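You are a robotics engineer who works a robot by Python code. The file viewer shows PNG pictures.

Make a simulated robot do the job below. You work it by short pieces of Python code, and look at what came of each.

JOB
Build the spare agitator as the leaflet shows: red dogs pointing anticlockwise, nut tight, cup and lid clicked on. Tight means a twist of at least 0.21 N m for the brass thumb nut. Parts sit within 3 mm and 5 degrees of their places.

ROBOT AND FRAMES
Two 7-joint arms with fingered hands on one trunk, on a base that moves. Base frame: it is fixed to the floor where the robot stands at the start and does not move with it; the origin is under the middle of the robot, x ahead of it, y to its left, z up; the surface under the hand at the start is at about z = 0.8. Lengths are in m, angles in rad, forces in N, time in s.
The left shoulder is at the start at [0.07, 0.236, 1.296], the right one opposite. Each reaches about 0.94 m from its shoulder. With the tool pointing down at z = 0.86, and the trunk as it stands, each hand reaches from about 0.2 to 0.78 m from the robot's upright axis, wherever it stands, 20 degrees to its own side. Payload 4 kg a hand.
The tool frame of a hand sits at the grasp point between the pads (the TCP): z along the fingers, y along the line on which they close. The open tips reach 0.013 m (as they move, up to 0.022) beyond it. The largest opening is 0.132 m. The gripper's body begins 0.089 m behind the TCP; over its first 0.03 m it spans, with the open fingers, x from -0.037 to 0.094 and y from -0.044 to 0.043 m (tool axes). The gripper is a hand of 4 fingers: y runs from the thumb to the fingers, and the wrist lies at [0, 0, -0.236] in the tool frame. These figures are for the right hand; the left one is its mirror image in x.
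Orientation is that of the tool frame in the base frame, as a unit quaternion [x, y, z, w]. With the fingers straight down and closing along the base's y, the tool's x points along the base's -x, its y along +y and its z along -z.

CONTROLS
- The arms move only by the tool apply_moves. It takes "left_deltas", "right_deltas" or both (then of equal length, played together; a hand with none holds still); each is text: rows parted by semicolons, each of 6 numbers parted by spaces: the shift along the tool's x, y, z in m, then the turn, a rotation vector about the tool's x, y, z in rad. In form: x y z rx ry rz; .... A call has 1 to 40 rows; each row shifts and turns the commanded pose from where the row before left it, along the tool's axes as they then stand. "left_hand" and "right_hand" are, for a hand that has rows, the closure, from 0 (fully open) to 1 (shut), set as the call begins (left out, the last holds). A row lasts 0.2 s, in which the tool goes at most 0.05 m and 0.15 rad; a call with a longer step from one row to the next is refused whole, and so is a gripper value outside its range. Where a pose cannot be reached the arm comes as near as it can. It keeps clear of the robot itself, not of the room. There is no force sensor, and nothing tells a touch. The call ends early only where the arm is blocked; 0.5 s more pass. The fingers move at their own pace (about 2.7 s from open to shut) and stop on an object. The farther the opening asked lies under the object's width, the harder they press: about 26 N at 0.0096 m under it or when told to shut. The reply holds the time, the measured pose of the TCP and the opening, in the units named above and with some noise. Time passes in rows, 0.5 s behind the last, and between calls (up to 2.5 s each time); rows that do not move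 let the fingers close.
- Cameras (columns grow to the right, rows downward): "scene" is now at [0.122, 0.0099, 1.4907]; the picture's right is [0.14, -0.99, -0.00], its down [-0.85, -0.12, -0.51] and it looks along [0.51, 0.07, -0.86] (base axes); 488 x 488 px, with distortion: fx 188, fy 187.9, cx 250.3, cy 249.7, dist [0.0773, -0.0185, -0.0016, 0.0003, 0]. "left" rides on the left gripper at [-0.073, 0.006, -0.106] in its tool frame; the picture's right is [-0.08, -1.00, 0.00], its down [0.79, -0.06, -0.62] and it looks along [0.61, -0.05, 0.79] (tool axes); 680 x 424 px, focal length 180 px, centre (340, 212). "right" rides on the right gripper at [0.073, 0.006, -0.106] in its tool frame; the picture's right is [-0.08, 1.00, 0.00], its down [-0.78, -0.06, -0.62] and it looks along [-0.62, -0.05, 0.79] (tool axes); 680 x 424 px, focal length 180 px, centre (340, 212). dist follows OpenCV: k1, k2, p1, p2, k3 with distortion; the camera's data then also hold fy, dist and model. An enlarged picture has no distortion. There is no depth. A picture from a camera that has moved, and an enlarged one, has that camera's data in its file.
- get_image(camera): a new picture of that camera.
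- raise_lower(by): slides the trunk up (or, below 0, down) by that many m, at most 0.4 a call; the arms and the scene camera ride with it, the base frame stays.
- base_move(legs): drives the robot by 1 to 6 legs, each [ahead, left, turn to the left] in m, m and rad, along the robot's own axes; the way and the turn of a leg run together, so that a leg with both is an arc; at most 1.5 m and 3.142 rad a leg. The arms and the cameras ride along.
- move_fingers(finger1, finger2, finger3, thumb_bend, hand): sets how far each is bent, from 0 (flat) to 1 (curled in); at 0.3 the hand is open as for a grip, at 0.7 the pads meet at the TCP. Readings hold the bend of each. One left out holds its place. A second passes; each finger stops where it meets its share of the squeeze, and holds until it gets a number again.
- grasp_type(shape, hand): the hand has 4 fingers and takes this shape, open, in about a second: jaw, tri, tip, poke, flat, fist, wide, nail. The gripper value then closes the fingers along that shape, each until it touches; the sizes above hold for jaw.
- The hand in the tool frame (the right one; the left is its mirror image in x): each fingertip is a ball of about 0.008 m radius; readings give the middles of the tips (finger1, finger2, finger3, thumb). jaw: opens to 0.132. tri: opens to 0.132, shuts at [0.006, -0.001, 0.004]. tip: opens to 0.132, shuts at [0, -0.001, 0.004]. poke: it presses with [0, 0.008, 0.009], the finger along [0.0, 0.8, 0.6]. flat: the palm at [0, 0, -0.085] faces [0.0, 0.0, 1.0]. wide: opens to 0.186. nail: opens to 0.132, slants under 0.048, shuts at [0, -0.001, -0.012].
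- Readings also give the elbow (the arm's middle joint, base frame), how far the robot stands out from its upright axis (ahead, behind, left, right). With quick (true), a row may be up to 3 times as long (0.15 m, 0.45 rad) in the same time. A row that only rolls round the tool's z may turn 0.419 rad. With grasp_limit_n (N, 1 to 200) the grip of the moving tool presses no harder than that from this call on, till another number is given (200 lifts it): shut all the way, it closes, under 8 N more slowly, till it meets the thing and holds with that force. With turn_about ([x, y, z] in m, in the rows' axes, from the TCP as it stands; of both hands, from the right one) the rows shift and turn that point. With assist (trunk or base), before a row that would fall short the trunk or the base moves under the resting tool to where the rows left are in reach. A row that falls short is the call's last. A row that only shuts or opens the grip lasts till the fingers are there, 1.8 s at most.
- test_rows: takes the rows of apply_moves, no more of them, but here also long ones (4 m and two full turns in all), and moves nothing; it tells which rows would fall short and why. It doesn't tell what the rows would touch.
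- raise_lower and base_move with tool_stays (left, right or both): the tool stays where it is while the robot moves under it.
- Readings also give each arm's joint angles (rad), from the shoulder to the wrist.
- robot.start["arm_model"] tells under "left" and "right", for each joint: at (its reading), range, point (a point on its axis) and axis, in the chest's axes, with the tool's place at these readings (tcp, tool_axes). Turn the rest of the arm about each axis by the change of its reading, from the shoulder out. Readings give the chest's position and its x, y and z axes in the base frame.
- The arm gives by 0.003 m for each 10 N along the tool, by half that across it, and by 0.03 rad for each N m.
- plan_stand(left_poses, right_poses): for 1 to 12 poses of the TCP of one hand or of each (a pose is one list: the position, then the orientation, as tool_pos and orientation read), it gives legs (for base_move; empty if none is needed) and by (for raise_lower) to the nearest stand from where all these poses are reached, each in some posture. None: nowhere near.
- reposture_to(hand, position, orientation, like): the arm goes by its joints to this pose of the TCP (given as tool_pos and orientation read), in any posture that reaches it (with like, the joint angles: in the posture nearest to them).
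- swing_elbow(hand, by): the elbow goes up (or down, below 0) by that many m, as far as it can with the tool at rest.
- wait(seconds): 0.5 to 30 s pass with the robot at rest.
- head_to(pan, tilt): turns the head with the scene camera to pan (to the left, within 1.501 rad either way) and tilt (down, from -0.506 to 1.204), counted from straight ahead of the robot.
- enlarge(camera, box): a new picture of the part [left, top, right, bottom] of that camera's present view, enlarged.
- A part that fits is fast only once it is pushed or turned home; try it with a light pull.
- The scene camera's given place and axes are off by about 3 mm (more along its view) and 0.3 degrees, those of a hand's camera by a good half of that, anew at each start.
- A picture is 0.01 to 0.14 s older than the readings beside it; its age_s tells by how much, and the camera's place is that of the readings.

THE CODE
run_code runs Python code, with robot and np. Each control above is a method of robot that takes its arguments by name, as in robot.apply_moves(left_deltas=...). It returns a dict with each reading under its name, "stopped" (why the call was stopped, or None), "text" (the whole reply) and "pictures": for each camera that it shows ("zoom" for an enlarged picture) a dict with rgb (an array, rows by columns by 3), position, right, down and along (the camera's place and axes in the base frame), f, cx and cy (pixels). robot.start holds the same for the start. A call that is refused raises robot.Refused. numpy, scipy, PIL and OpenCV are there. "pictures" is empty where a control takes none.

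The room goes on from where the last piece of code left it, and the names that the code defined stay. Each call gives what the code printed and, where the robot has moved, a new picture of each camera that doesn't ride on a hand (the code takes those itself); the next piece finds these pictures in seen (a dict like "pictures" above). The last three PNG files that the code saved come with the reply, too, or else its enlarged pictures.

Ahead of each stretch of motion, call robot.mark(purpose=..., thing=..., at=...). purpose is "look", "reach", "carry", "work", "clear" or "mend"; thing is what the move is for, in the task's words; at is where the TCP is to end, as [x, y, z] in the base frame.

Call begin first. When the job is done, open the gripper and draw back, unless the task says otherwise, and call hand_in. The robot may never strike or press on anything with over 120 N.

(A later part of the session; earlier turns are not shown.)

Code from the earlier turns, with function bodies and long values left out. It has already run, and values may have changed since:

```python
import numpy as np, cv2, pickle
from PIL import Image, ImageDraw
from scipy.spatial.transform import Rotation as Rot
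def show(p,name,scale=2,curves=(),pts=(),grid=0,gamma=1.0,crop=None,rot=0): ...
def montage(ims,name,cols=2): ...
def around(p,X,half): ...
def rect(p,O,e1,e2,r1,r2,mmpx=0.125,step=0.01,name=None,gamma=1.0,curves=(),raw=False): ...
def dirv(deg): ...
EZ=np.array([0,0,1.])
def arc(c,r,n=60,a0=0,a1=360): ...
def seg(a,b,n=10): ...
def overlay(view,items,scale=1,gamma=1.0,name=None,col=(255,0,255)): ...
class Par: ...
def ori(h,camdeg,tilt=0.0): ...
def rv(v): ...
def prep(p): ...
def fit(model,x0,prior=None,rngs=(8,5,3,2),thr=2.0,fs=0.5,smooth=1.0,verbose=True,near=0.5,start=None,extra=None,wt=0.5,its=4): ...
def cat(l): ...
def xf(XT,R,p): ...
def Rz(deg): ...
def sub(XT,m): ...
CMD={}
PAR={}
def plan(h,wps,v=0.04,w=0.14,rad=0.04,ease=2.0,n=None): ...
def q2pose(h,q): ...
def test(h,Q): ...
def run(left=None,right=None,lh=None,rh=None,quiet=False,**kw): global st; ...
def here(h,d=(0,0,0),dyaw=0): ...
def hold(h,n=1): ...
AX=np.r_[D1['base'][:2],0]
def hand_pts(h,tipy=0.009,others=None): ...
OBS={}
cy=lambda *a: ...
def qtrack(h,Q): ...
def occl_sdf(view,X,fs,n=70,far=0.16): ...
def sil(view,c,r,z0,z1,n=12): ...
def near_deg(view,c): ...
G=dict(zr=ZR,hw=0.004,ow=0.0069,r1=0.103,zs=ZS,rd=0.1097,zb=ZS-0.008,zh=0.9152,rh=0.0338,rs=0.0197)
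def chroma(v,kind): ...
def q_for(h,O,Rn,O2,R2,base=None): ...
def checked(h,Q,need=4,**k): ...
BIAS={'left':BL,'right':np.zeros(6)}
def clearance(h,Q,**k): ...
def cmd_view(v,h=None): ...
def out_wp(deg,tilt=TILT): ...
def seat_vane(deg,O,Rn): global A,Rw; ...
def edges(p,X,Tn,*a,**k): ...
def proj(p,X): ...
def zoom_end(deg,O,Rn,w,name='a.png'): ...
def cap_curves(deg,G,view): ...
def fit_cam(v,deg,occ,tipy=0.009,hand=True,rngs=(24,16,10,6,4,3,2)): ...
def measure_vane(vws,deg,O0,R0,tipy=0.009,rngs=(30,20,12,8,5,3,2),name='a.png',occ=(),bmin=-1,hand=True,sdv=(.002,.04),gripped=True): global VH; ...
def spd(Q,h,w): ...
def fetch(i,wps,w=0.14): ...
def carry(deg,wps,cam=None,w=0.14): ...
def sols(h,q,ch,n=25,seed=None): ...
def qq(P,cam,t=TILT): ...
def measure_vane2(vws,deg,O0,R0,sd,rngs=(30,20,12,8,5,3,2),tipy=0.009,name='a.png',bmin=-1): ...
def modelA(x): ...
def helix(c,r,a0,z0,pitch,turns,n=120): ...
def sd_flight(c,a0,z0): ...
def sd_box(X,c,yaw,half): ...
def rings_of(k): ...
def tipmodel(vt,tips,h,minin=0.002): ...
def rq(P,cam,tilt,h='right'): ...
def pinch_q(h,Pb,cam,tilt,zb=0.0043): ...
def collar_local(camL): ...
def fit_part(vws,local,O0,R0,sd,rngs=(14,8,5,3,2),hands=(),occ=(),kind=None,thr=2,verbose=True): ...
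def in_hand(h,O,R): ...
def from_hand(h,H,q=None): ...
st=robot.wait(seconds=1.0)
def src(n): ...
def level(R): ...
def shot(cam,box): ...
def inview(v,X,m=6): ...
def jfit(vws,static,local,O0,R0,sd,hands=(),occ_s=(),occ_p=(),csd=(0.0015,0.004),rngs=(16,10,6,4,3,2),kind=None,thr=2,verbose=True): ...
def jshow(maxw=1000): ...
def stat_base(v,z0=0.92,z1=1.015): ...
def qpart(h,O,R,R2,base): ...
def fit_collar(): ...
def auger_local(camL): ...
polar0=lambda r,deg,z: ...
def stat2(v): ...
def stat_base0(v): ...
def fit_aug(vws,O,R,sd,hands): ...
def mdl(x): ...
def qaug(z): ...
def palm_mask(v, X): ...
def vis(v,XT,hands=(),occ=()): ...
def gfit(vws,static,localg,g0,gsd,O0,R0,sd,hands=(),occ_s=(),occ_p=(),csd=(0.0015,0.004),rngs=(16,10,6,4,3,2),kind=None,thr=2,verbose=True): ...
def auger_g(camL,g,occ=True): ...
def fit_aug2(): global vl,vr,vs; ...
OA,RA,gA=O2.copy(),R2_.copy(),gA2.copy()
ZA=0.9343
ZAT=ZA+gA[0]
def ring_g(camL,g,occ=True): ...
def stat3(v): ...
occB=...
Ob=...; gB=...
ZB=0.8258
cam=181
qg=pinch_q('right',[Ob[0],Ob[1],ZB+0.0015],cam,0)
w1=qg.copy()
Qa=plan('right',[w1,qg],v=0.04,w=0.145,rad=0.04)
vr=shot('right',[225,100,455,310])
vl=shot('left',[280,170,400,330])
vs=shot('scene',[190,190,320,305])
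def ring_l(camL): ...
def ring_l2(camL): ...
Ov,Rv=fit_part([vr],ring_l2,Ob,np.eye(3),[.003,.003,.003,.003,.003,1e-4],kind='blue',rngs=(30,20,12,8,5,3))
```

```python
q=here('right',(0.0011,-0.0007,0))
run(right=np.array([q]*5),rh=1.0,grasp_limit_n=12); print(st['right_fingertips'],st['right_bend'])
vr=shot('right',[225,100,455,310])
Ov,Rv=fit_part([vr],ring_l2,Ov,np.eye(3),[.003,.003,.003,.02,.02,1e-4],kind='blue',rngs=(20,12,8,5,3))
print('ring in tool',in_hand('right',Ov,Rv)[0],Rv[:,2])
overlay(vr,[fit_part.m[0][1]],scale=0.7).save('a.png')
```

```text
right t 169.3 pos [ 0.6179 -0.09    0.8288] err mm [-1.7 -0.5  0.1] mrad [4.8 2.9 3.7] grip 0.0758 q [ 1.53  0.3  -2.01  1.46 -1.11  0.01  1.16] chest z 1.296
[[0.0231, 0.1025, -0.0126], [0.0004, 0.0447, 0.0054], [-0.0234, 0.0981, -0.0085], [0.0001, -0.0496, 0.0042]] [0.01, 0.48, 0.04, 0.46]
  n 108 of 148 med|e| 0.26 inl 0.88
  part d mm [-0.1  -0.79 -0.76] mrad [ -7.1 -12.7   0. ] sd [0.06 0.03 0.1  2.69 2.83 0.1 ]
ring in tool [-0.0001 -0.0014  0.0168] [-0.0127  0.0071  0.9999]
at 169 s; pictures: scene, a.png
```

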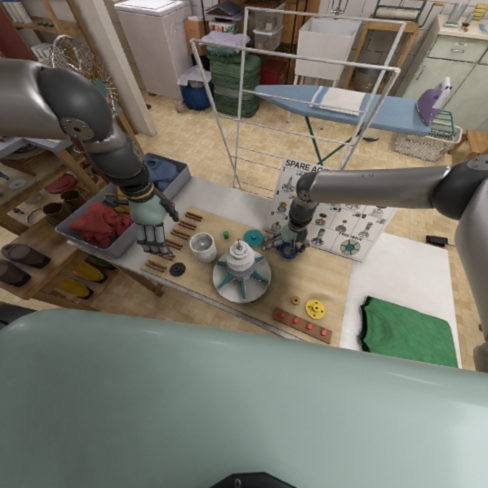

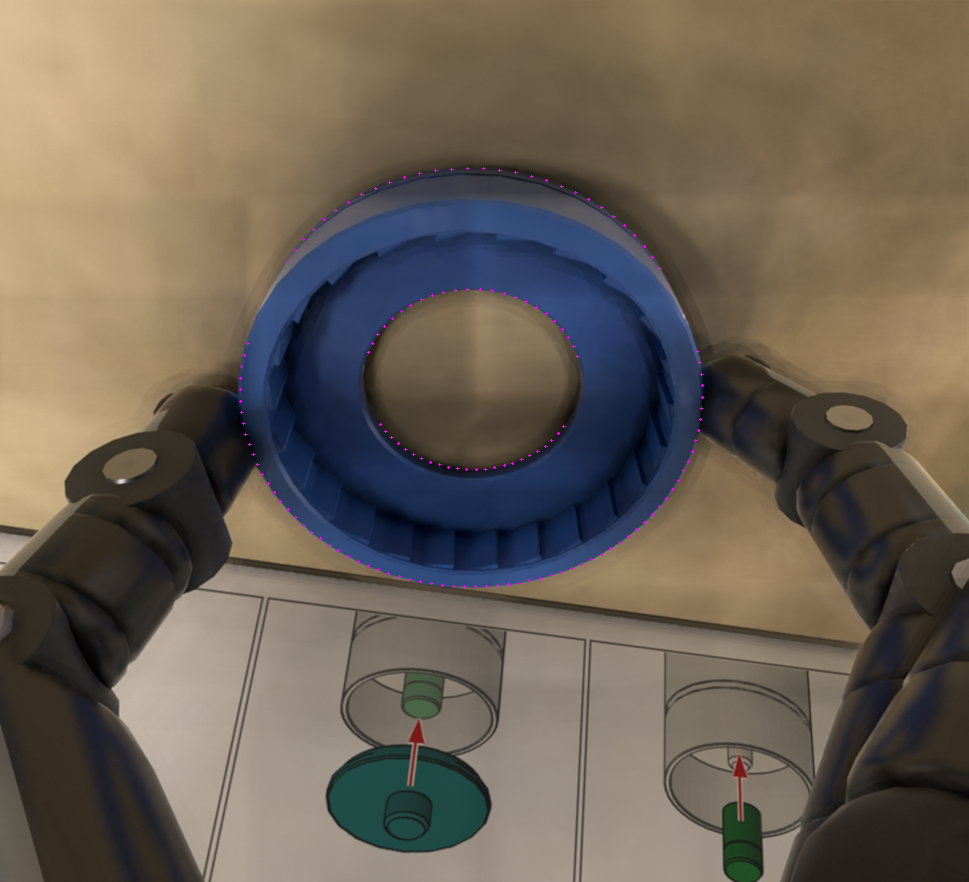

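```python
OBS.pop('blue')
def set_left_obs(h='left',tipy=0.058,others=None):
    C,Rr=hand_pts(h,tipy,others); P,Rt=CMD[h]; Cw=P+BIAS[h][:3]+C@Rt.T
    OBS['otherhand']=lambda X:(np.linalg.norm(X[:,None]-Cw[None],axis=2)-Rr[None]).min(1)
set_left_obs()
Oh,Rh=Ov.copy(),np.eye(3); HB=in_hand('right',Oh,Rh)
def qfor2(h,O,R,O2,dyaw,lev=True,base=None):
    """carry the held part to O2, levelled, turned by dyaw degrees"""
    R2=Rz(np.radians(dyaw) if abs(Rz(np.pi/2)[0,0])<1e-6 else dyaw)@(level(R) if lev else R)
    q=q_for(h,O,R,np.asarray(O2),R2,base=base); Rt=q2pose(h,q)[1]; q[3]+=dyaw; q[5:]=Rot.from_matrix(Rt@ori(h,q[3],q[4]).T).as_rotvec(); return q
heldB=np.vstack([arc([0,0,0],0.04,30)[0],arc([0,0,0],0.0205,16)[0],arc([0,0,0],0.03,24)[0]])@HB[1].T+HB[0]
qr=lambda z:qfor2('right',Oh,Rh,AX+EZ*z,49)
w1=PAR['right'].copy(); w1[2]+=0.12; w1[0]-=0.01; w1[3]+=8
w2=qr(1.088); w2[:3]+=dirv(309)*0.105; w2[3]-=8
Qb=plan('right',[w1,w2,qr(1.092),qr(1.031)],v=0.038,rad=0.035)
print(len(Qb)); checked('right',Qb,need=-5,tipy=0.047,others=0.103,held=heldB,skip=('board',),top=6)
assert clearance('right',Qb,tipy=0.047,others=0.103,held=heldB,skip=('board',))>6
robot.mark(purpose='carry',thing='blue ratchet ring',at=[float(x) for x in qr(ZAT)[:3]])
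run(right=np.vstack([Qb,Qb[-1:]])); print(st['right_fingertips'])
def fit_ring(show_=True):
    global vl,vs,vr
    vr=shot('right',[225,40,455,310]); vl=shot('left',[280,170,400,330]); vs=shot('scene',[205,200,275,305])
    O,R=from_hand('right',HB); HL=[('left',0.058,None),('right',0.047,0.10)]
    occR=[lambda X:np.maximum(cy(O[:2],0.04,O[2],O[2]+0.015)(X),0.02-np.linalg.norm(X[:,:2]-O[:2],axis=1))]
    O2,R2_,_=gfit([vs,vr,vl],stat3,ring_g,gB,[1e-5]*4,O,R,[.003]*3+[.05,.05,1e-4],hands=HL,occ_s=occB+occR,occ_p=[OBS['stud'],OBS['shaft']],rngs=(24,16,10,6,4,3,2))
    print(O2-AX,R2_[:,2]); jshow(800); return O2,R2_
O2,R2_=fit_ring()
```

```text
14
  clear: [(np.float64(9.6), 'shaft', 'row13', 'held'), (np.float64(10.1), 'square', 'row13', 'held'), (np.float64(12.5), 'stud', 'row10.5', 'held'), (np.float64(15.6), 'auger', 'row13', 'held'), (np.float64(18.9), 'disc', 'row0', '[23, 103, -11]'), (np.float64(21.4), 'lid', 'row0', '[-23, 103, -11]')]
  clear: [(np.float64(9.6), 'shaft', 'row13', 'held'), (np.float64(10.1), 'square', 'row13', 'held'), (np.float64(12.5), 'stud', 'row10.5', 'held'), (np.float64(15.6), 'auger', 'row13', 'held')]
right t 172.6 pos [0.4776 0.0847 1.0461] err mm [-1.6  0.6  1.2] mrad [0.2 3.3 1.6] grip 0.0822 q [ 2.07 -0.04 -1.86  1.84 -1.14  0.4   1.02] chest z 1.2951
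[[0.0231, 0.0807, 0.0034], [0.0002, 0.0422, 0.0047], [-0.0231, 0.0781, 0.0048], [-0.0003, -0.0479, 0.003]]
  n 877 of 1819 med|e| 0.16 inl 0.95
  part d mm [0.21 0.5  1.38] mrad [-12.6  -8.9   0. ] sd [0.04 0.05 0.06 1.35 1.48 0.1 ]
  cam scene [ 0.3  0.3  0.   1.2 -0.3 -1. ]
  cam right [0.2 0.5 0.4 0.6 1.1 3. ]
  cam left [ 1.   1.   0.2  4.5 -1.1  0.7]
  g mm [15.12 39.81 20.62  3.31] sd [0.01 0.01 0.01 0.01]
[-0.0004  0.0011  1.0324] [-0.0085  0.0101  0.9999]
at 173 s; pictures: scene, a.png, b.png, c.png
```

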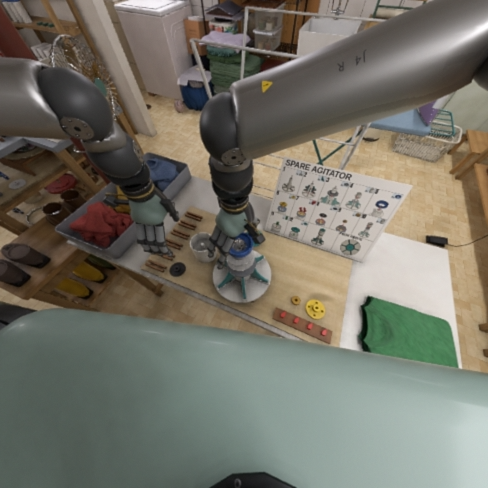

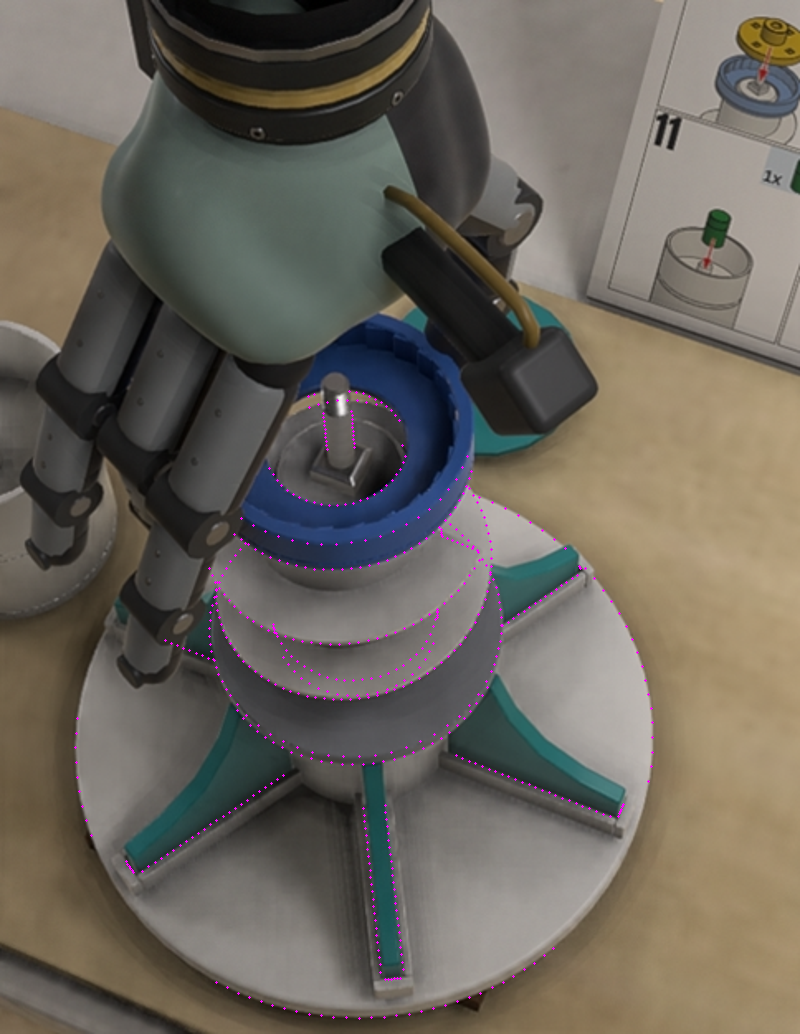

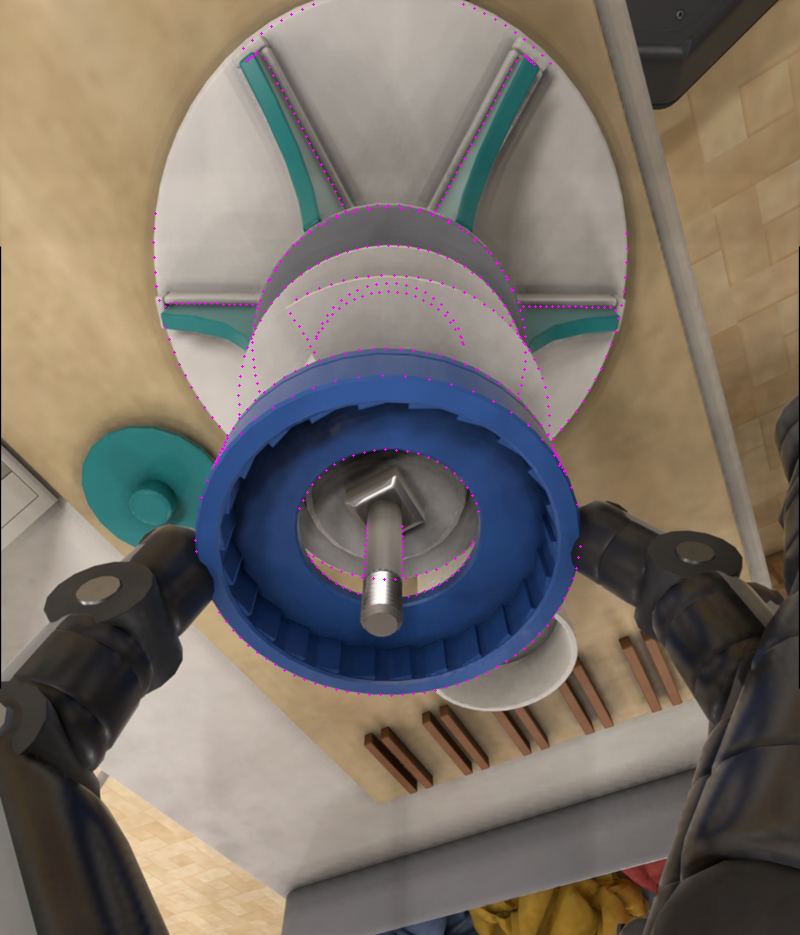

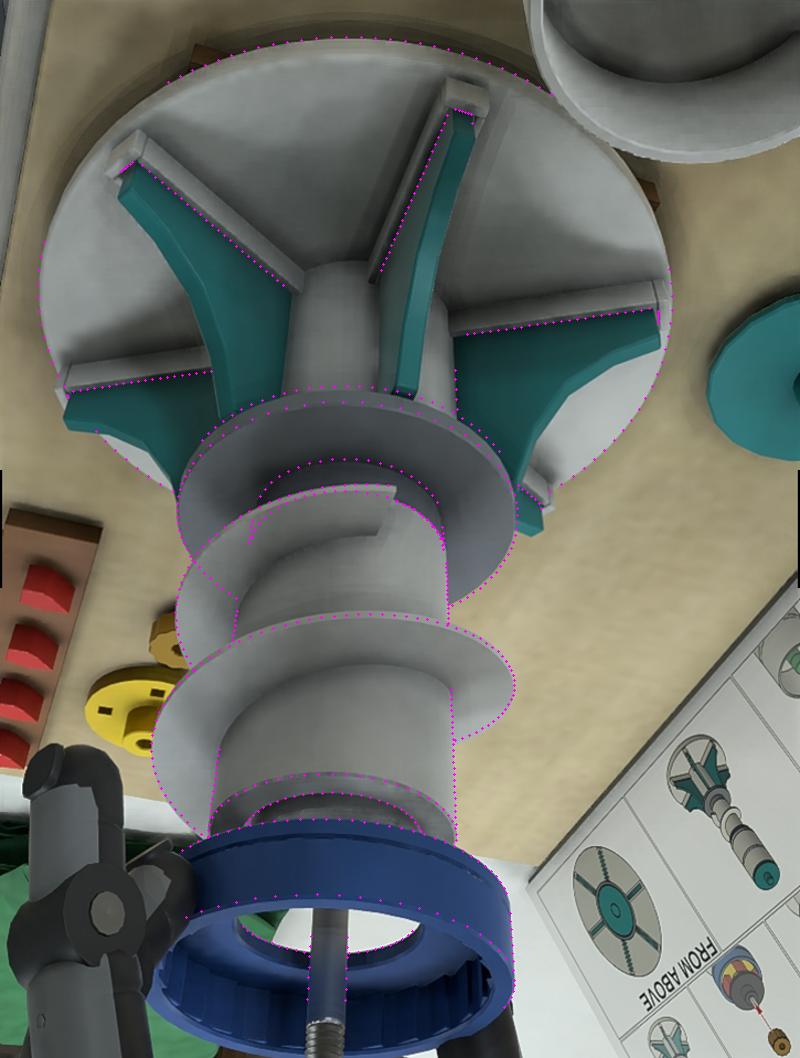

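```python
HB=in_hand('right',O2,R2_); qc=qpart('right',O2,R2_,level(R2_),PAR['right'].copy())
run(right=np.array([qc(z) for z in (1.029,1.025,1.022,1.019,1.0168,1.0155,1.0155)])); print(st['right_fingertips'])
O2,R2_=fit_ring()
```

```text
right t 174.0 pos [0.4772 0.0817 1.0292] err mm [-2.4 -1.2  1.2] mrad [-0.9 -1.  -1. ] grip 0.0822 q [ 2.03 -0.03 -1.88  1.85 -1.12  0.36  1.02] chest z 1.2952
[[0.0231, 0.0807, 0.0034], [0.0002, 0.0422, 0.0047], [-0.0231, 0.0781, 0.0048], [-0.0003, -0.0479, 0.003]]
  n 758 of 1644 med|e| 0.15 inl 0.98
  part d mm [-0.15 -0.45  0.81] mrad [-3.9  0.5 -0. ] sd [0.04 0.06 0.09 1.3  1.45 0.1 ]
  cam scene [ 0.1  0.1 -0.2  0.9 -0.1 -0.6]
  cam right [ 0.6  0.2  0.  -1.9 -2.9 -0.2]
  cam left [ 1.   1.1 -0.2  5.2 -1.5  0.7]
  g mm [15.12 39.81 20.61  3.31] sd [0.01 0.01 0.01 0.01]
[-0.0002 -0.0004  1.0163] [0.0005 0.0039 1.    ]
at 174 s; pictures: scene, a.png, b.png, c.png
```

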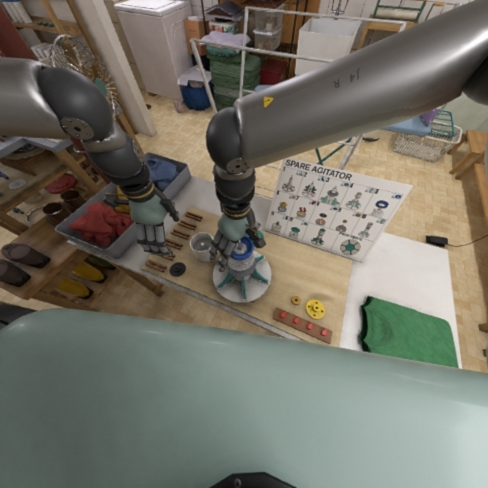

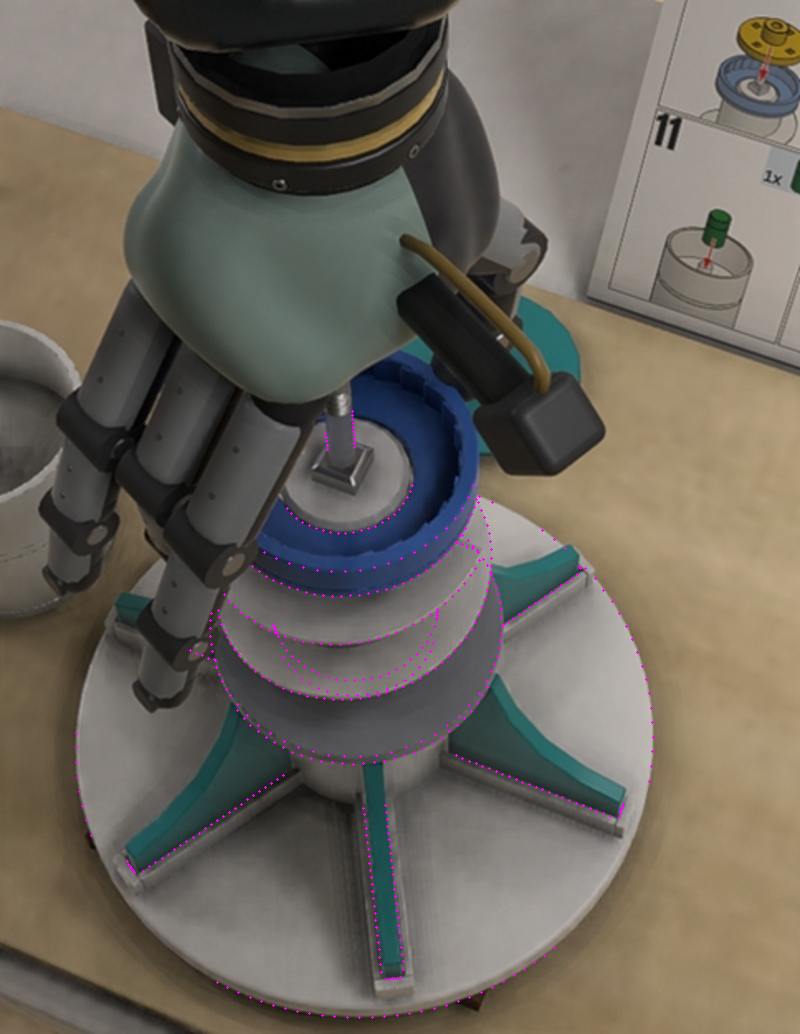

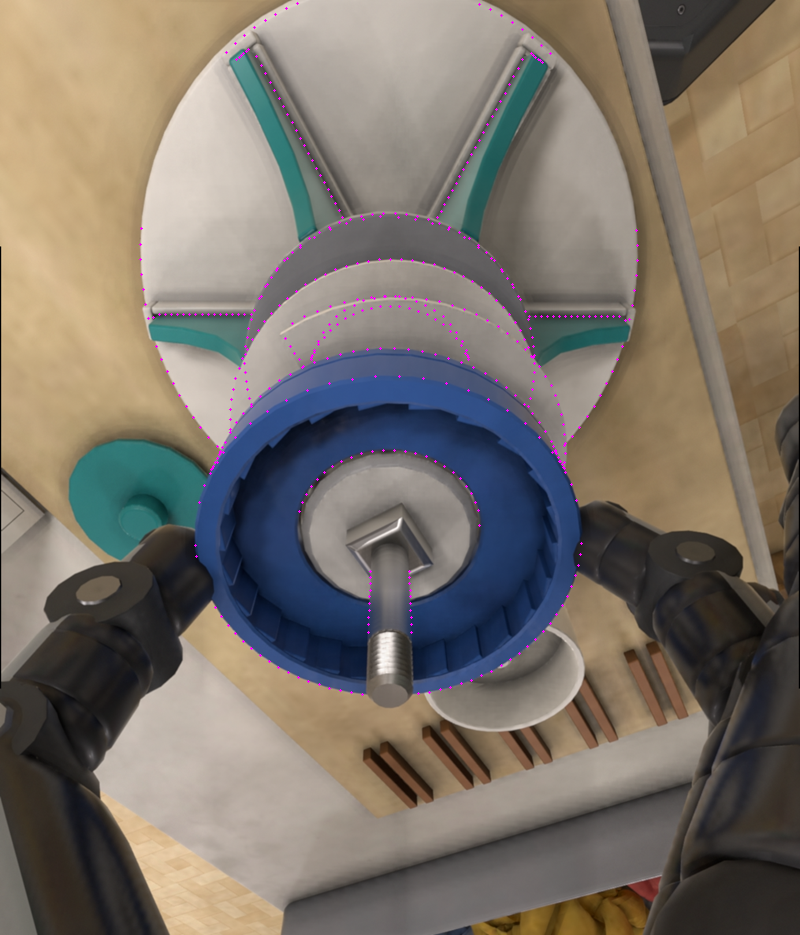

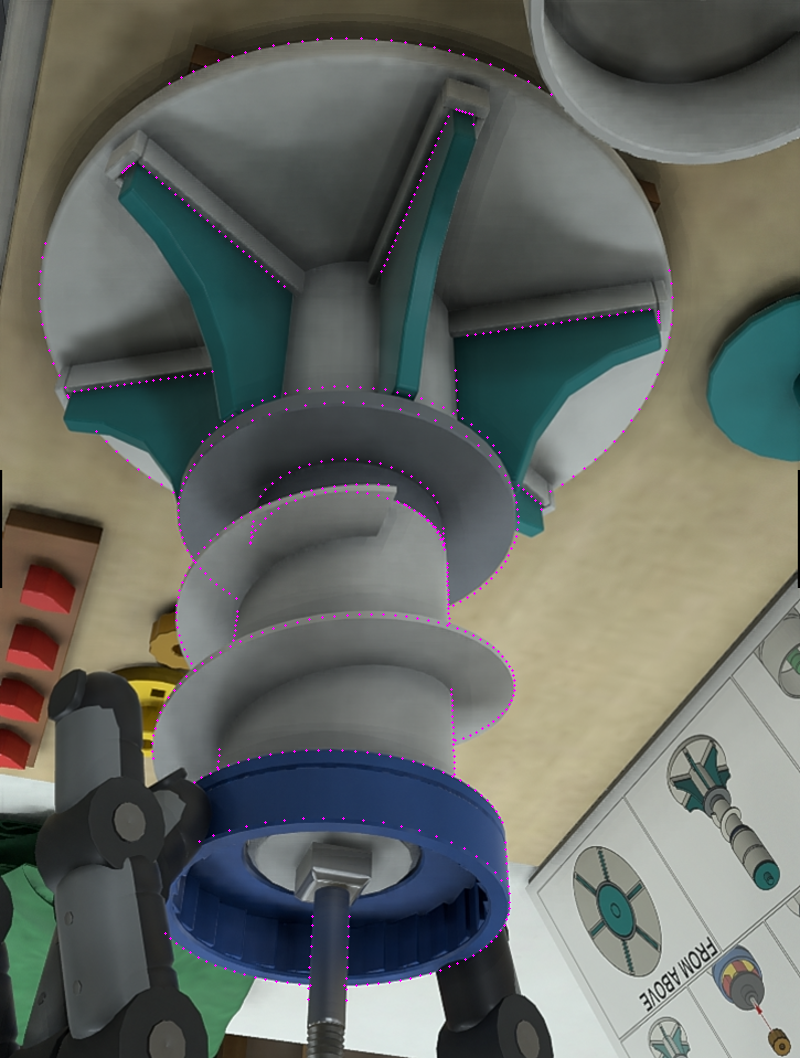

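```python
OBS['blue']=cy(AX[:2],0.04,ZAT,ZAT+0.016)
CAM0=np.array([0.390,-0.1892,0.8138])
q0=PAR['right'].copy(); w1=q0.copy(); w1[2]+=0.03; w1[:3]+=dirv(240)*0.012
w2=q0.copy(); w2[2]+=0.03; w2[:3]+=dirv(245)*0.11
w3=pinch_q('right',[0.392,-0.183,0.905],230,0)
Q=plan('right',[w1,w2,w3],v=0.042,rad=0.03); print(len(Q)); checked('right',Q,need=6,tipy=0.06,others=0.103)
robot.mark(purpose='clear',thing='blue ratchet ring',at=[float(x) for x in w3[:3]])
run(right=hold('right',1),rh=0.22); print(st['right_fingertips'])
assert st['right_fingertips'][1][1]>0.055 and st['right_fingertips'][3][1]<-0.056
run(right=Q)
vl=shot('left',[280,170,400,330]); vs=shot('scene',[205,200,335,345]); vr=shot('right',[200,20,480,260])
HL=[('left',0.058,None),('right',0.06,0.10)]
OB,RB,_=gfit([vs,vl],stat3,ring_g,gB,[1e-5]*4,AX+EZ*ZAT,np.eye(3),[.003]*3+[.05,.05,1e-4],hands=HL,occ_s=occB+[OBS['blue']],occ_p=[OBS['stud'],OBS['shaft']])
print(OB-AX,RB[:,2]); jshow(900); show(vr,'c.png',scale=0.7)
```

```text
11
  clear: [(np.float64(11.6), 'blue', 'row0', '[0, -61, 4]'), (np.float64(27.8), 'auger', 'row0', '[0, -61, 4]'), (np.float64(33.5), 'shaft', 'row0', '[0, -61, 4]'), (np.float64(36.3), 'flight', 'row0', '[0, 60, 5]')]
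right t 175.7 pos [0.4785 0.081  1.0281] err mm [-1.1 -1.9  0.1] mrad [-0.9 -1.  -1. ] grip 0.1057 q [ 2.03 -0.03 -1.88  1.84 -1.12  0.36  1.02] chest z 1.2951
[[0.0233, 0.0988, -0.009], [0.0001, 0.06, 0.0063], [-0.0231, 0.1005, -0.0099], [0.0006, -0.0635, 0.0041]]
right t 179.0 pos [ 0.39   -0.185   0.9076] err mm [-2.9 -2.3  1.2] mrad [-1.   2.  -0.2] grip 0.1036 q [ 1.82  0.68 -2.18  2.47 -1.13 -0.23  0.82] chest z 1.2941
  n 705 of 1313 med|e| 0.17 inl 0.97
  part d mm [-0.18 -0.57  1.07] mrad [-5.3  1.1 -0. ] sd [0.06 0.11 0.11 1.73 1.64 0.1 ]
  cam scene [ 0.1 -0.1 -0.1  0.3 -0.1 -1.3]
  cam left [ 0.9  1.4 -0.1  4.8 -1.5  0.8]
  g mm [15.12 39.81 20.61  3.31] sd [0.01 0.01 0.01 0.01]
[-0.0002 -0.0006  1.0164] [0.0011 0.0053 1.    ]
at 179 s; pictures: scene, a.png, b.png, c.png
```

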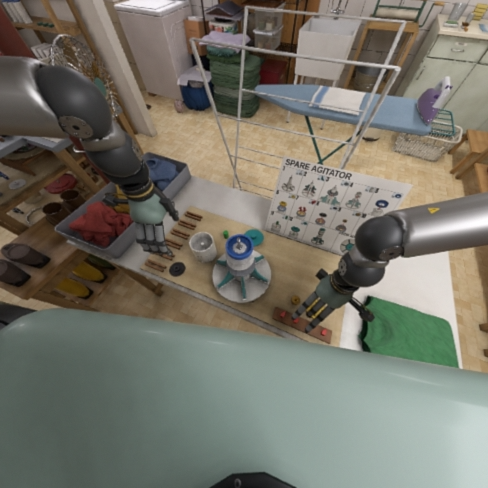

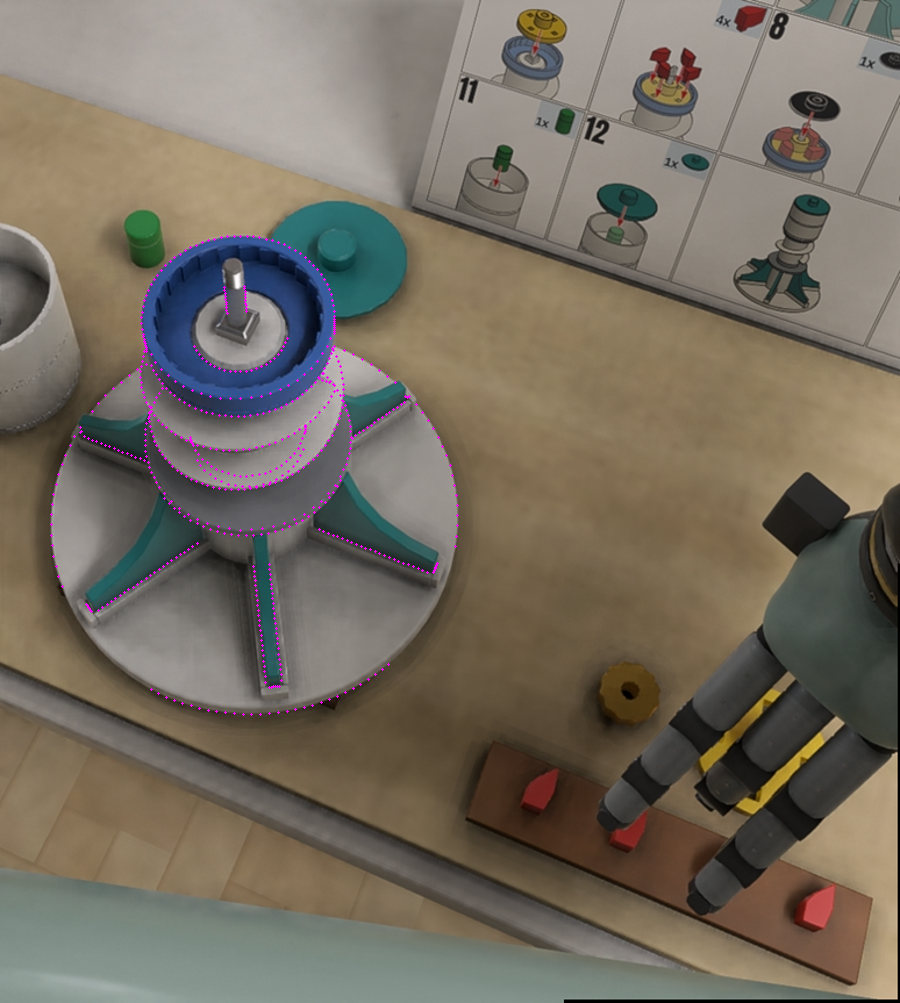

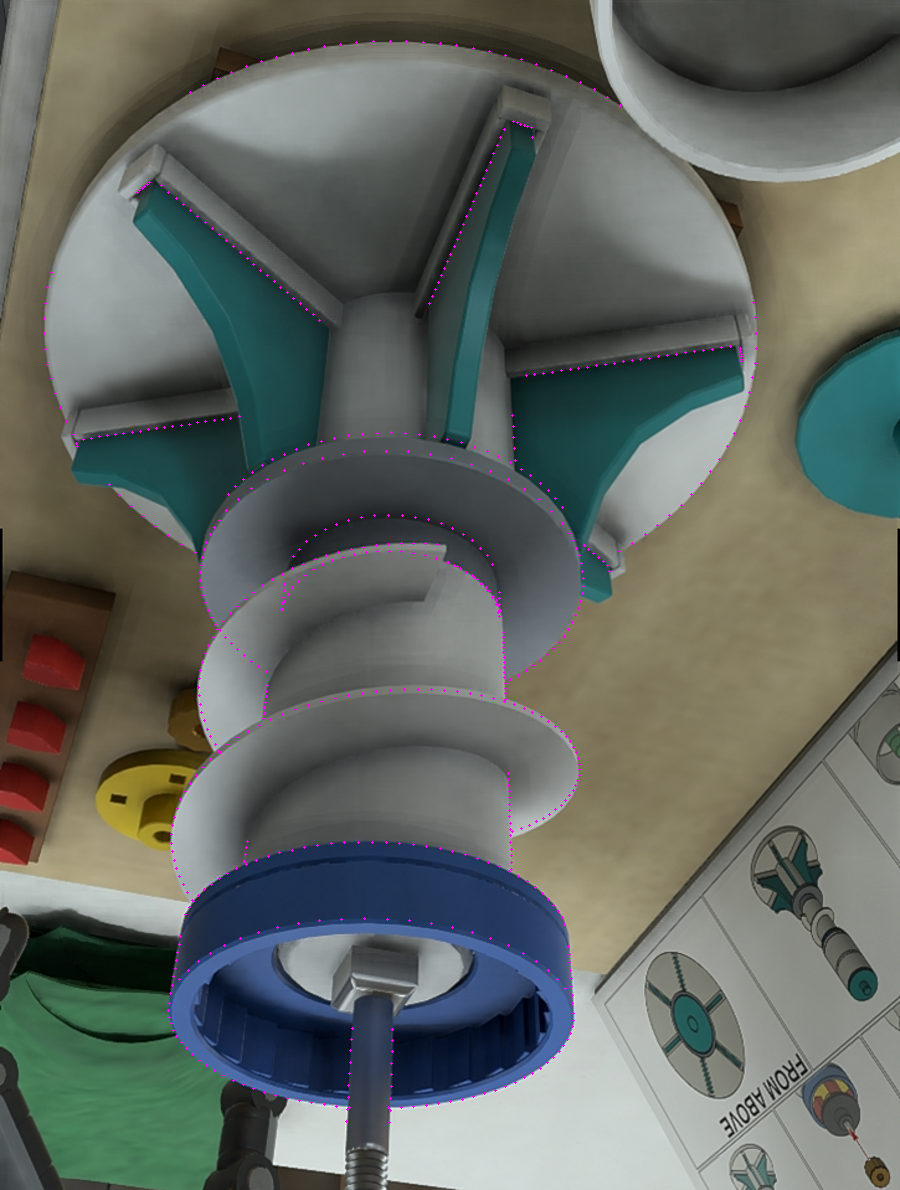

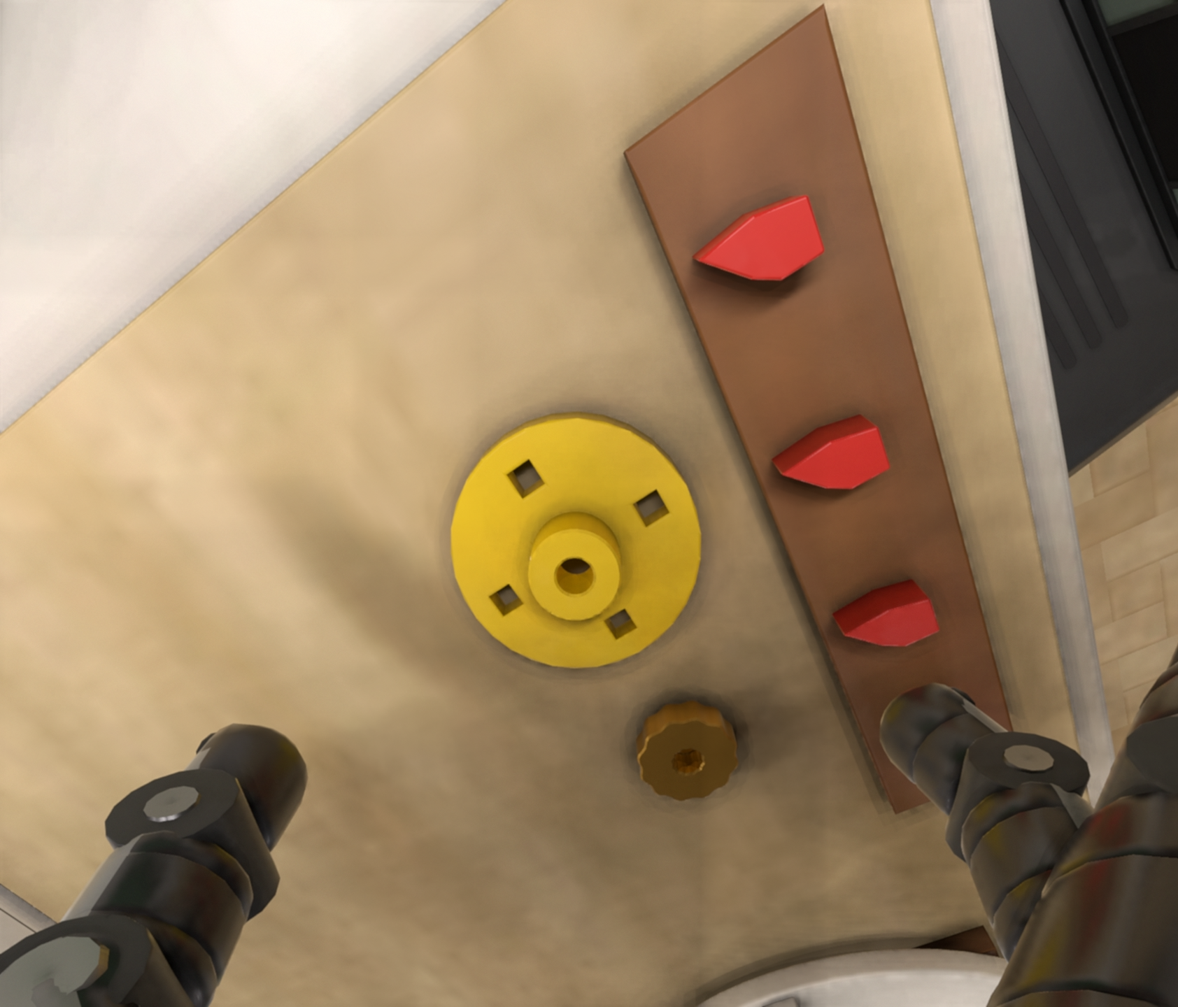

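```python
def sq_curve(c,yaw,hw,n=6,trim=0.75):
    l=[]
    for k in range(4):
        e=dirv(yaw+90*k); t=np.cross(EZ,e); l.append(seg(np.asarray(c)+e*hw-t*hw*trim,np.asarray(c)+e*hw+t*hw*trim,n))
    return cat(l)
def cam_g(camL,g,occ=True):
    hd,rd,hh,rh,rb,rp,hw=g; v=dict(position=camL); nd=np.degrees(np.arctan2(camL[1],camL[0]))
    l=[arc([0,0,hd],rd,70,nd+70,nd+290),arc([0,0,hd],rd,20,nd-55,nd+55),arc([0,0,0.0003],rd,30,nd-60,nd+60),arc([0,0,hh],rh,36),arc([0,0,hh],rb,20),sil(v,np.zeros(3),rh,hd+0.002,hh-0.001,6),arc([0,0,hd],rh,12,nd-60,nd+60)]
    l+=[sq_curve(dirv(90*k)*rp+EZ*hd,0,hw) for k in range(4)]
    XT=cat(l)
    if not occ: return XT,None
    return XT,~occl_sdf(v,XT[0],[cy([0,0],rh,0,hh)],far=0.06)
def stat4(v):
    L,m=ring_g((v['position']-OB)@RB,gB); A,ma=auger_g((v['position']-OA)@RA,gA)
    c=AX; l=[]; nd=near_deg(v,c)
    for k in range(6):
        e=dirv(15+60*k); t=np.cross(EZ,e); o=c+EZ*G['zr']
        for s in(-1,1): l.append(seg(o+e*.038+t*s*G['hw'],o+e*.1015+t*s*G['hw'],24))
        l.append(seg(o+e*G['r1']-t*.003,o+e*G['r1']+t*.003,6))
    l.append(arc(c+EZ*G['zs'],G['rd'],70,nd+70,nd+290)); l.append(arc(c+EZ*G['zb'],G['rd'],30,nd-35,nd+35))
    l.append(sil(v,AX,0.004,1.046,1.054,8))
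    l.append(arc(c+EZ*0.922,0.0499,50,nd+60,nd+300)); l.append(arc(c+EZ*0.9157,0.0499,30,nd-60,nd+60))
    S=cat(l); S=sub(S,~occl_sdf(v,S[0],[cy(AX[:2],0.045,0.945,1.005)],n=120,far=0.3))
    L=sub(L,m&(np.linalg.norm(L[0][:,:2],axis=1)>0.03))
    return cat([S,xf(sub(A,ma),RA,OA),xf(L,RB,OB)])
occB=[OBS[k] for k in OBS if k.startswith('vane') or k in('hub','cup','grey','greyboss')]+[cy(AX[:2],0.0284,ZA,ZAT-0.0004),cy(AX[:2],0.0393,1.017,1.0308)]
RZ=lambda d:Rot.from_rotvec([0,0,np.radians(d)]).as_matrix()
vl=shot('left',[270,170,400,330])
gC=[0.008,0.0325,0.022,0.0115,0.0044,0.0225,0.0033]
OC,RC,gC=gfit([vs,vr,vl],stat4,cam_g,gC,[.002,.001,.002,.001,.0005,.001,.0005],CAM0,RZ(-12),[.003,.003,.001,1e-4,1e-4,.05],hands=HL,occ_s=occB,occ_p=[cy(AX[:2],0.045,0.945,1.03)],rngs=(24,16,10,6,4,3,2),csd=(0.001,0.003))
print(OC,np.degrees(Rot.from_matrix(RC).as_rotvec()))
ims=[overlay(around(v,OC,0.05),[X[1]],scale=s) for (v,X),s in zip(jfit.m,(3,1.6,4))]; montage(ims,'a.png',cols=3)
```

```text
n 981 of 1580 med|e| 0.15 inl 0.99
  part d mm [ 0.66 -0.21  0.01] mrad [ 0.  -0.   0.3] sd [0.23 0.36 0.28 0.1  0.1  2.05]
  cam scene [-0.  -0.1 -0.1  0.2  0.1 -0.9]
  cam right [-0.6  0.1  0.2  0.3 -1.3 -0.4]
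  cam left [ 0.9  1.3 -0.1  4.5 -1.6  0.6]
  g mm [ 8.22 32.31 22.14 11.46  4.47 22.45  3.34] sd [0.2  0.11 0.2  0.05 0.04 0.08 0.02]
[ 0.3907 -0.1894  0.8138] [  0.0001  -0.     -11.9811]
at 179 s; pictures: none, as the robot has not moved
```

```python
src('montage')
VD=[jfit.m[i][0] for i in range(3)]
W=sum(i.width for i in ims); im=Image.new('RGB',(W,max(i.height for i in ims))); x=0
for i in ims: im.paste(i,(x,0)); x+=i.width
im.save('a.png')
U=dirv(-15); V=dirv(75)
rect(VD[1],np.array([0.335,-0.17,0.8345]),U,V,(-0.02,0.025),(-0.06,0.06),mmpx=0.1,step=0.005,name='b.png')
```

```text
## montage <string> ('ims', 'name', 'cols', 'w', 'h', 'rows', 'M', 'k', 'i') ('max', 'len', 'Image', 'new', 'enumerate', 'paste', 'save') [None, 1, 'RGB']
at 179 s; pictures: b.png
```

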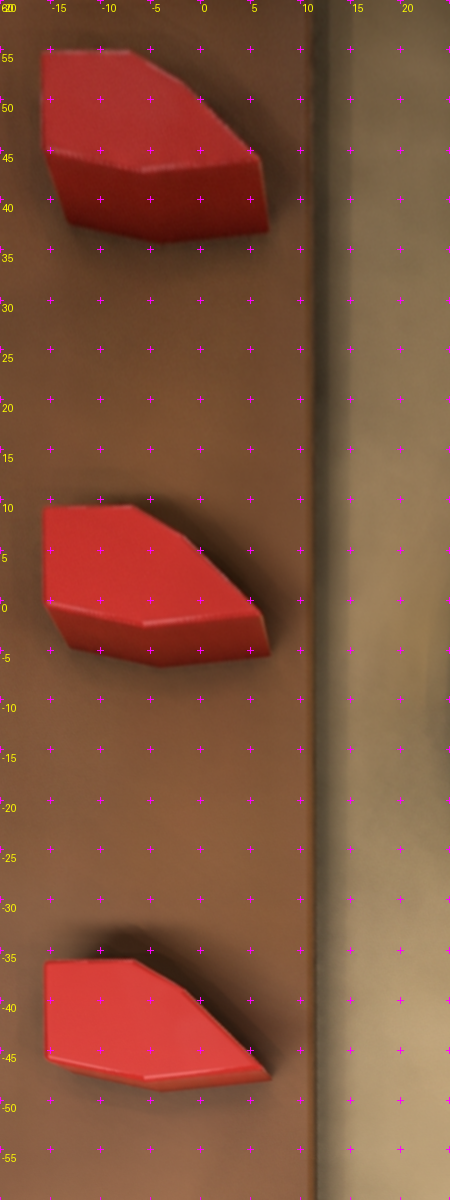

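```python
OBS['cam']=cy(OC[:2],0.0325,0.8127,0.822); OBS['camhub']=cy(OC[:2],0.0115,0.8127,0.836)
print('holder sdf at dog top',OBS['holder'](np.array([[0.33,-0.167,0.84],[0.30,-0.24,0.84]])))
ZC=0.8138+0.0082+0.0112
qg=pinch_q('right',[OC[0],OC[1]+0.0,ZC+0.001],328,0); 
w1=qg.copy(); w1[2]+=0.028; w1[3]-=6
Qa=plan('right',[w1,qg],v=0.03,w=0.148,rad=0.012,ease=1.5); print(len(Qa)); print(Qa[:,:4].round(3))
clearance('right',Qa,tipy=0.028,others=0.103,top=5); clearance('right',Qa[-2:],tipy=0.019,others=0.078,top=5,skip=('camhub',)); print(test('right',Qa))
```

```text
holder sdf at dog top [0.018  0.0197]
14
[[  0.393  -0.183   0.905 232.608]
 [  0.393  -0.183   0.902 240.431]
 [  0.393  -0.184   0.898 248.254]
 [  0.393  -0.184   0.894 256.077]
 [  0.392  -0.185   0.891 263.901]
 [  0.392  -0.186   0.887 271.724]
 [  0.392  -0.186   0.883 279.547]
 [  0.392  -0.187   0.88  287.37 ]
 [  0.392  -0.187   0.876 295.193]
 [  0.392  -0.188   0.872 303.017]
 [  0.392  -0.188   0.868 310.84 ]
 [  0.392  -0.189   0.861 318.663]
 [  0.392  -0.189   0.845 326.023]
 [  0.392  -0.189   0.836 328.   ]]
  clear: [(np.float64(3.0), 'cam', 'row13', '[0, -29, 4]'), (np.float64(8.0), 'camhub', 'row13', '[0, -29, 4]'), (np.float64(12.3), 'board', 'row13', '[0, -29, 4]'), (np.float64(19.0), 'nut', 'row13', '[0, -29, 4]'), (np.float64(30.0), 'holder', 'row13', '[-23, 97, -16]')]
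  clear: [(np.float64(3.0), 'cam', 'row1', '[0, -20, 4]'), (np.float64(4.8), 'holder', 'row1', '[-23, 78, 5]'), (np.float64(12.3), 'board', 'row1', '[0, -20, 4]'), (np.float64(26.1), 'nut', 'row1', '[0, -24, -6]'), (np.float64(65.4), 'shirt', 'row1', '[23, 78, 5]')]
every row is in reach
right fingertips at the last pose, as now bent (base frame): [[0.356, -0.286, 0.846], [0.357, -0.241, 0.832], [0.315, -0.264, 0.849], [0.422, -0.138, 0.833]]
at 179 s; pictures: scene
```

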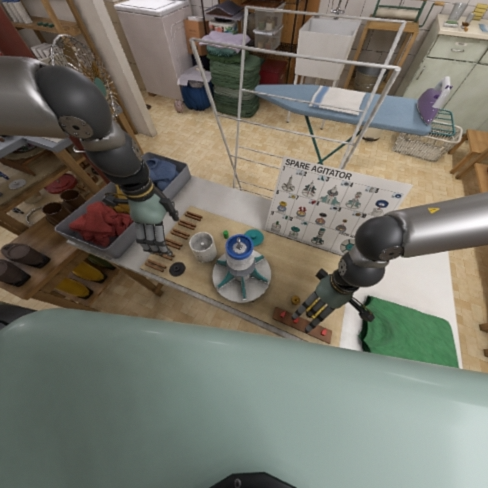

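```python
DOG0=[np.array([0.335,-0.17,0.8215])+U*(-0.0156)+V*(0.0045+0.0455*(2-i)) for i in range(4)]
for i,d in enumerate(DOG0): OBS['dog%d'%i]=(lambda c:(lambda X:sd_box(X,c+U*0.011-V*0.001+EZ*0.0065,np.radians(-15) if abs(Rz(np.pi/2)[0,0])<1e-6 else -15,np.array([0.011,0.006,0.0065]))))(d)
checked('right',Qa,need=2.5,tipy=0.028,others=0.103,top=6); clearance('right',Qa[-2:],tipy=0.019,others=0.078,top=5,skip=('camhub',))
robot.mark(purpose='reach',thing='yellow cam',at=[float(x) for x in qg[:3]])
run(right=np.vstack([Qa,Qa[-1:]]),rh=0.70,grasp_limit_n=12); print(st['right_fingertips'])
def cam_l(camL):
    L,m=cam_g(camL,gC); return sub(L,m)
def tips_now(h='right'):
    t=np.array(st[h+'_fingertips']); return (h,(t[1,1]-t[3,1])/2,(t[0,1]+t[2,1])/2)
def fit1(v,local,O,R,sd,kind=None,rngs=(24,16,10,6,4,3,2),occ=(),thr=2):
    L=local((v['position']-O)@R); L=sub(L,vis(v,xf(L,R,O),[tips_now(v['cam'])],occ)); w=chroma(v,kind) if kind else v
    ps=lambda x:(O+x[:3],rv(x[3:])@R)
    def model(x): O_,R_=ps(x); return [(w,xf(L,R_,O_))]
    x=fit(model,np.zeros(6),sd,rngs=rngs,thr=thr,smooth=1.2); fit1.m=model(x)[0][1]
    print('  d mm',(x[:3]*1000).round(2),'mrad',(x[3:]*1000).round(1)); return ps(x)
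vr=shot('right',[250,120,430,280])
Ov,Rv=fit1(vr,cam_l,OC,RC,[.003]*3+[.003,.003,.02])
print('cam in tool',in_hand('right',Ov,Rv)[0]); overlay(vr,[fit1.m],scale=1).save('a.png')
```

```text
clear: [(np.float64(3.0), 'cam', 'row13', '[0, -29, 4]'), (np.float64(8.0), 'camhub', 'row13', '[0, -29, 4]'), (np.float64(12.3), 'board', 'row13', '[0, -29, 4]'), (np.float64(19.0), 'nut', 'row13', '[0, -29, 4]'), (np.float64(30.0), 'holder', 'row13', '[-23, 97, -16]'), (np.float64(34.2), 'dog3', 'row13', '[-23, 90, -21]')]
  clear: [(np.float64(3.0), 'cam', 'row1', '[0, -20, 4]'), (np.float64(4.8), 'holder', 'row1', '[-23, 78, 5]'), (np.float64(12.3), 'board', 'row1', '[0, -20, 4]'), (np.float64(16.6), 'dog3', 'row0.5', '[-23, 78, 5]'), (np.float64(26.1), 'nut', 'row1', '[0, -24, -6]')]
right t 182.3 pos [ 0.3897 -0.1892  0.8373] err mm [-1.8 -0.1  1.7] mrad [-0.3 -1.   4.3] grip 0.0394 q [ 1.58  0.7  -2.2   2.33 -1.08 -0.41 -1.06] chest z 1.2942
[[0.0228, 0.1019, -0.0124], [-0.0002, 0.0271, 0.0051], [-0.0227, 0.1014, -0.0112], [-0.0003, -0.0302, 0.0038]]
  n 126 of 253 med|e| 0.21 inl 0.96
  d mm [-0.77 -1.63  0.35] mrad [ 0.9  0.1 -0.9]
cam in tool [0.0002 0.0018 0.0243]
at 182 s; pictures: scene, a.png
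```

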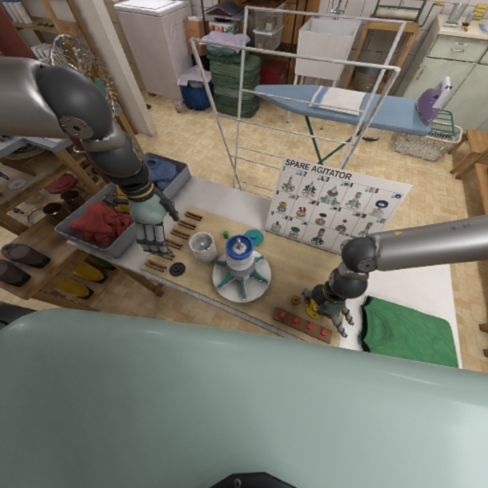

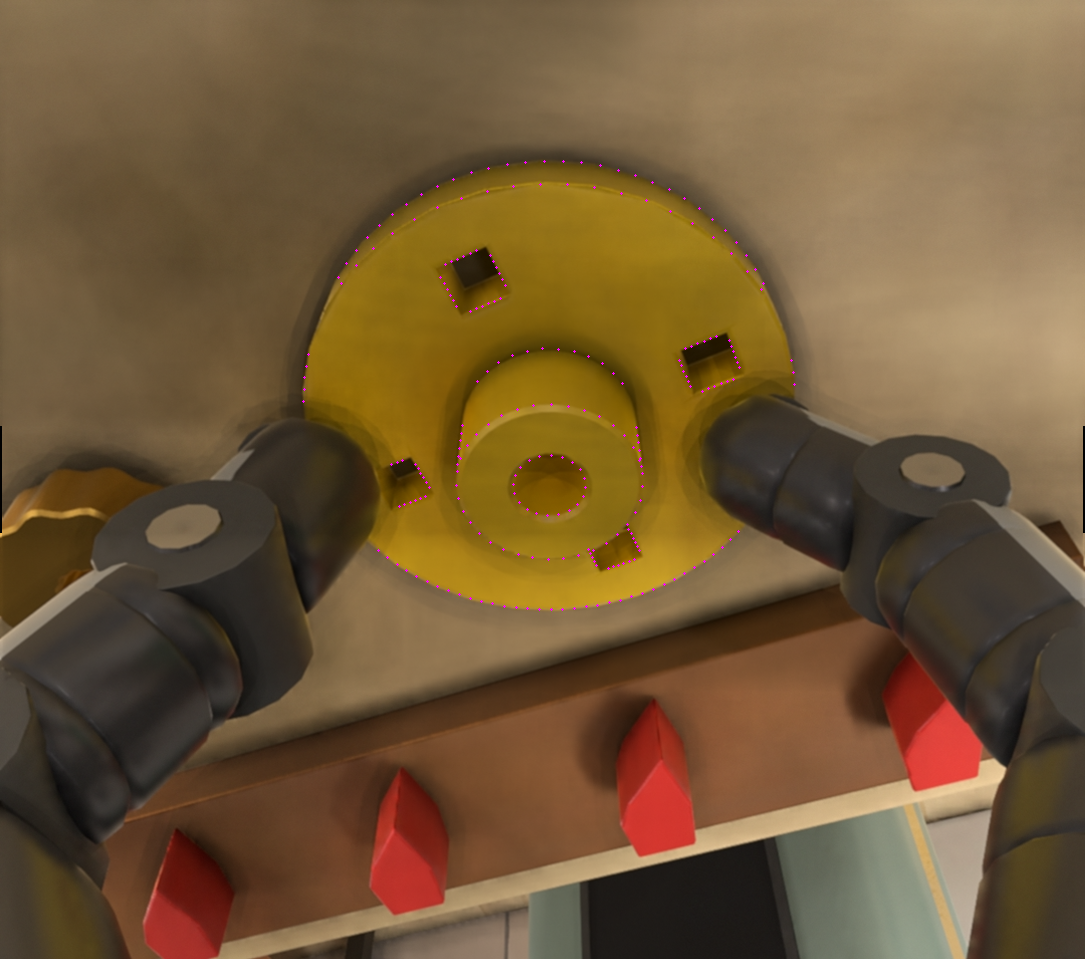

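```python
vD2=shot('right',[230,120,470,310]); OvD2,RvD2=Ov.copy(),Rv.copy()
q=here('right',dirv(238)*0.0024-EZ*0.0010)
run(right=np.array([q]*5),rh=1.0,grasp_limit_n=12); print(st['right_fingertips'],st['right_bend'])
vr=shot('right',[250,120,430,280])
Ov,Rv=fit1(vr,cam_l,Ov,Rv,[.003]*3+[.02,.02,.05])
print('cam in tool',in_hand('right',Ov,Rv)[0],np.degrees(Rot.from_matrix(Rv).as_rotvec())); overlay(vr,[fit1.m],scale=1).save('a.png')
```

```text
right t 183.8 pos [ 0.3899 -0.1919  0.8349] err mm [-0.4 -0.8  0.3] mrad [-0.3 -1.   2.4] grip 0.0171 q [ 1.58  0.7  -2.21  2.33 -1.08 -0.42 -1.06] chest z 1.2942
[[0.0234, 0.0982, -0.0086], [0.0004, 0.0164, 0.0048], [-0.0229, 0.0986, -0.0076], [0.0001, -0.018, 0.0028]] [0.06, 0.66, 0.06, 0.65]
  n 105 of 216 med|e| 0.20 inl 0.96
  d mm [-0.52 -0.55  0.04] mrad [2.9 0.4 8.3]
cam in tool [0.0001 0.0001 0.0233] [  0.212    0.0552 -11.5544]
at 184 s; pictures: scene, a.png
```

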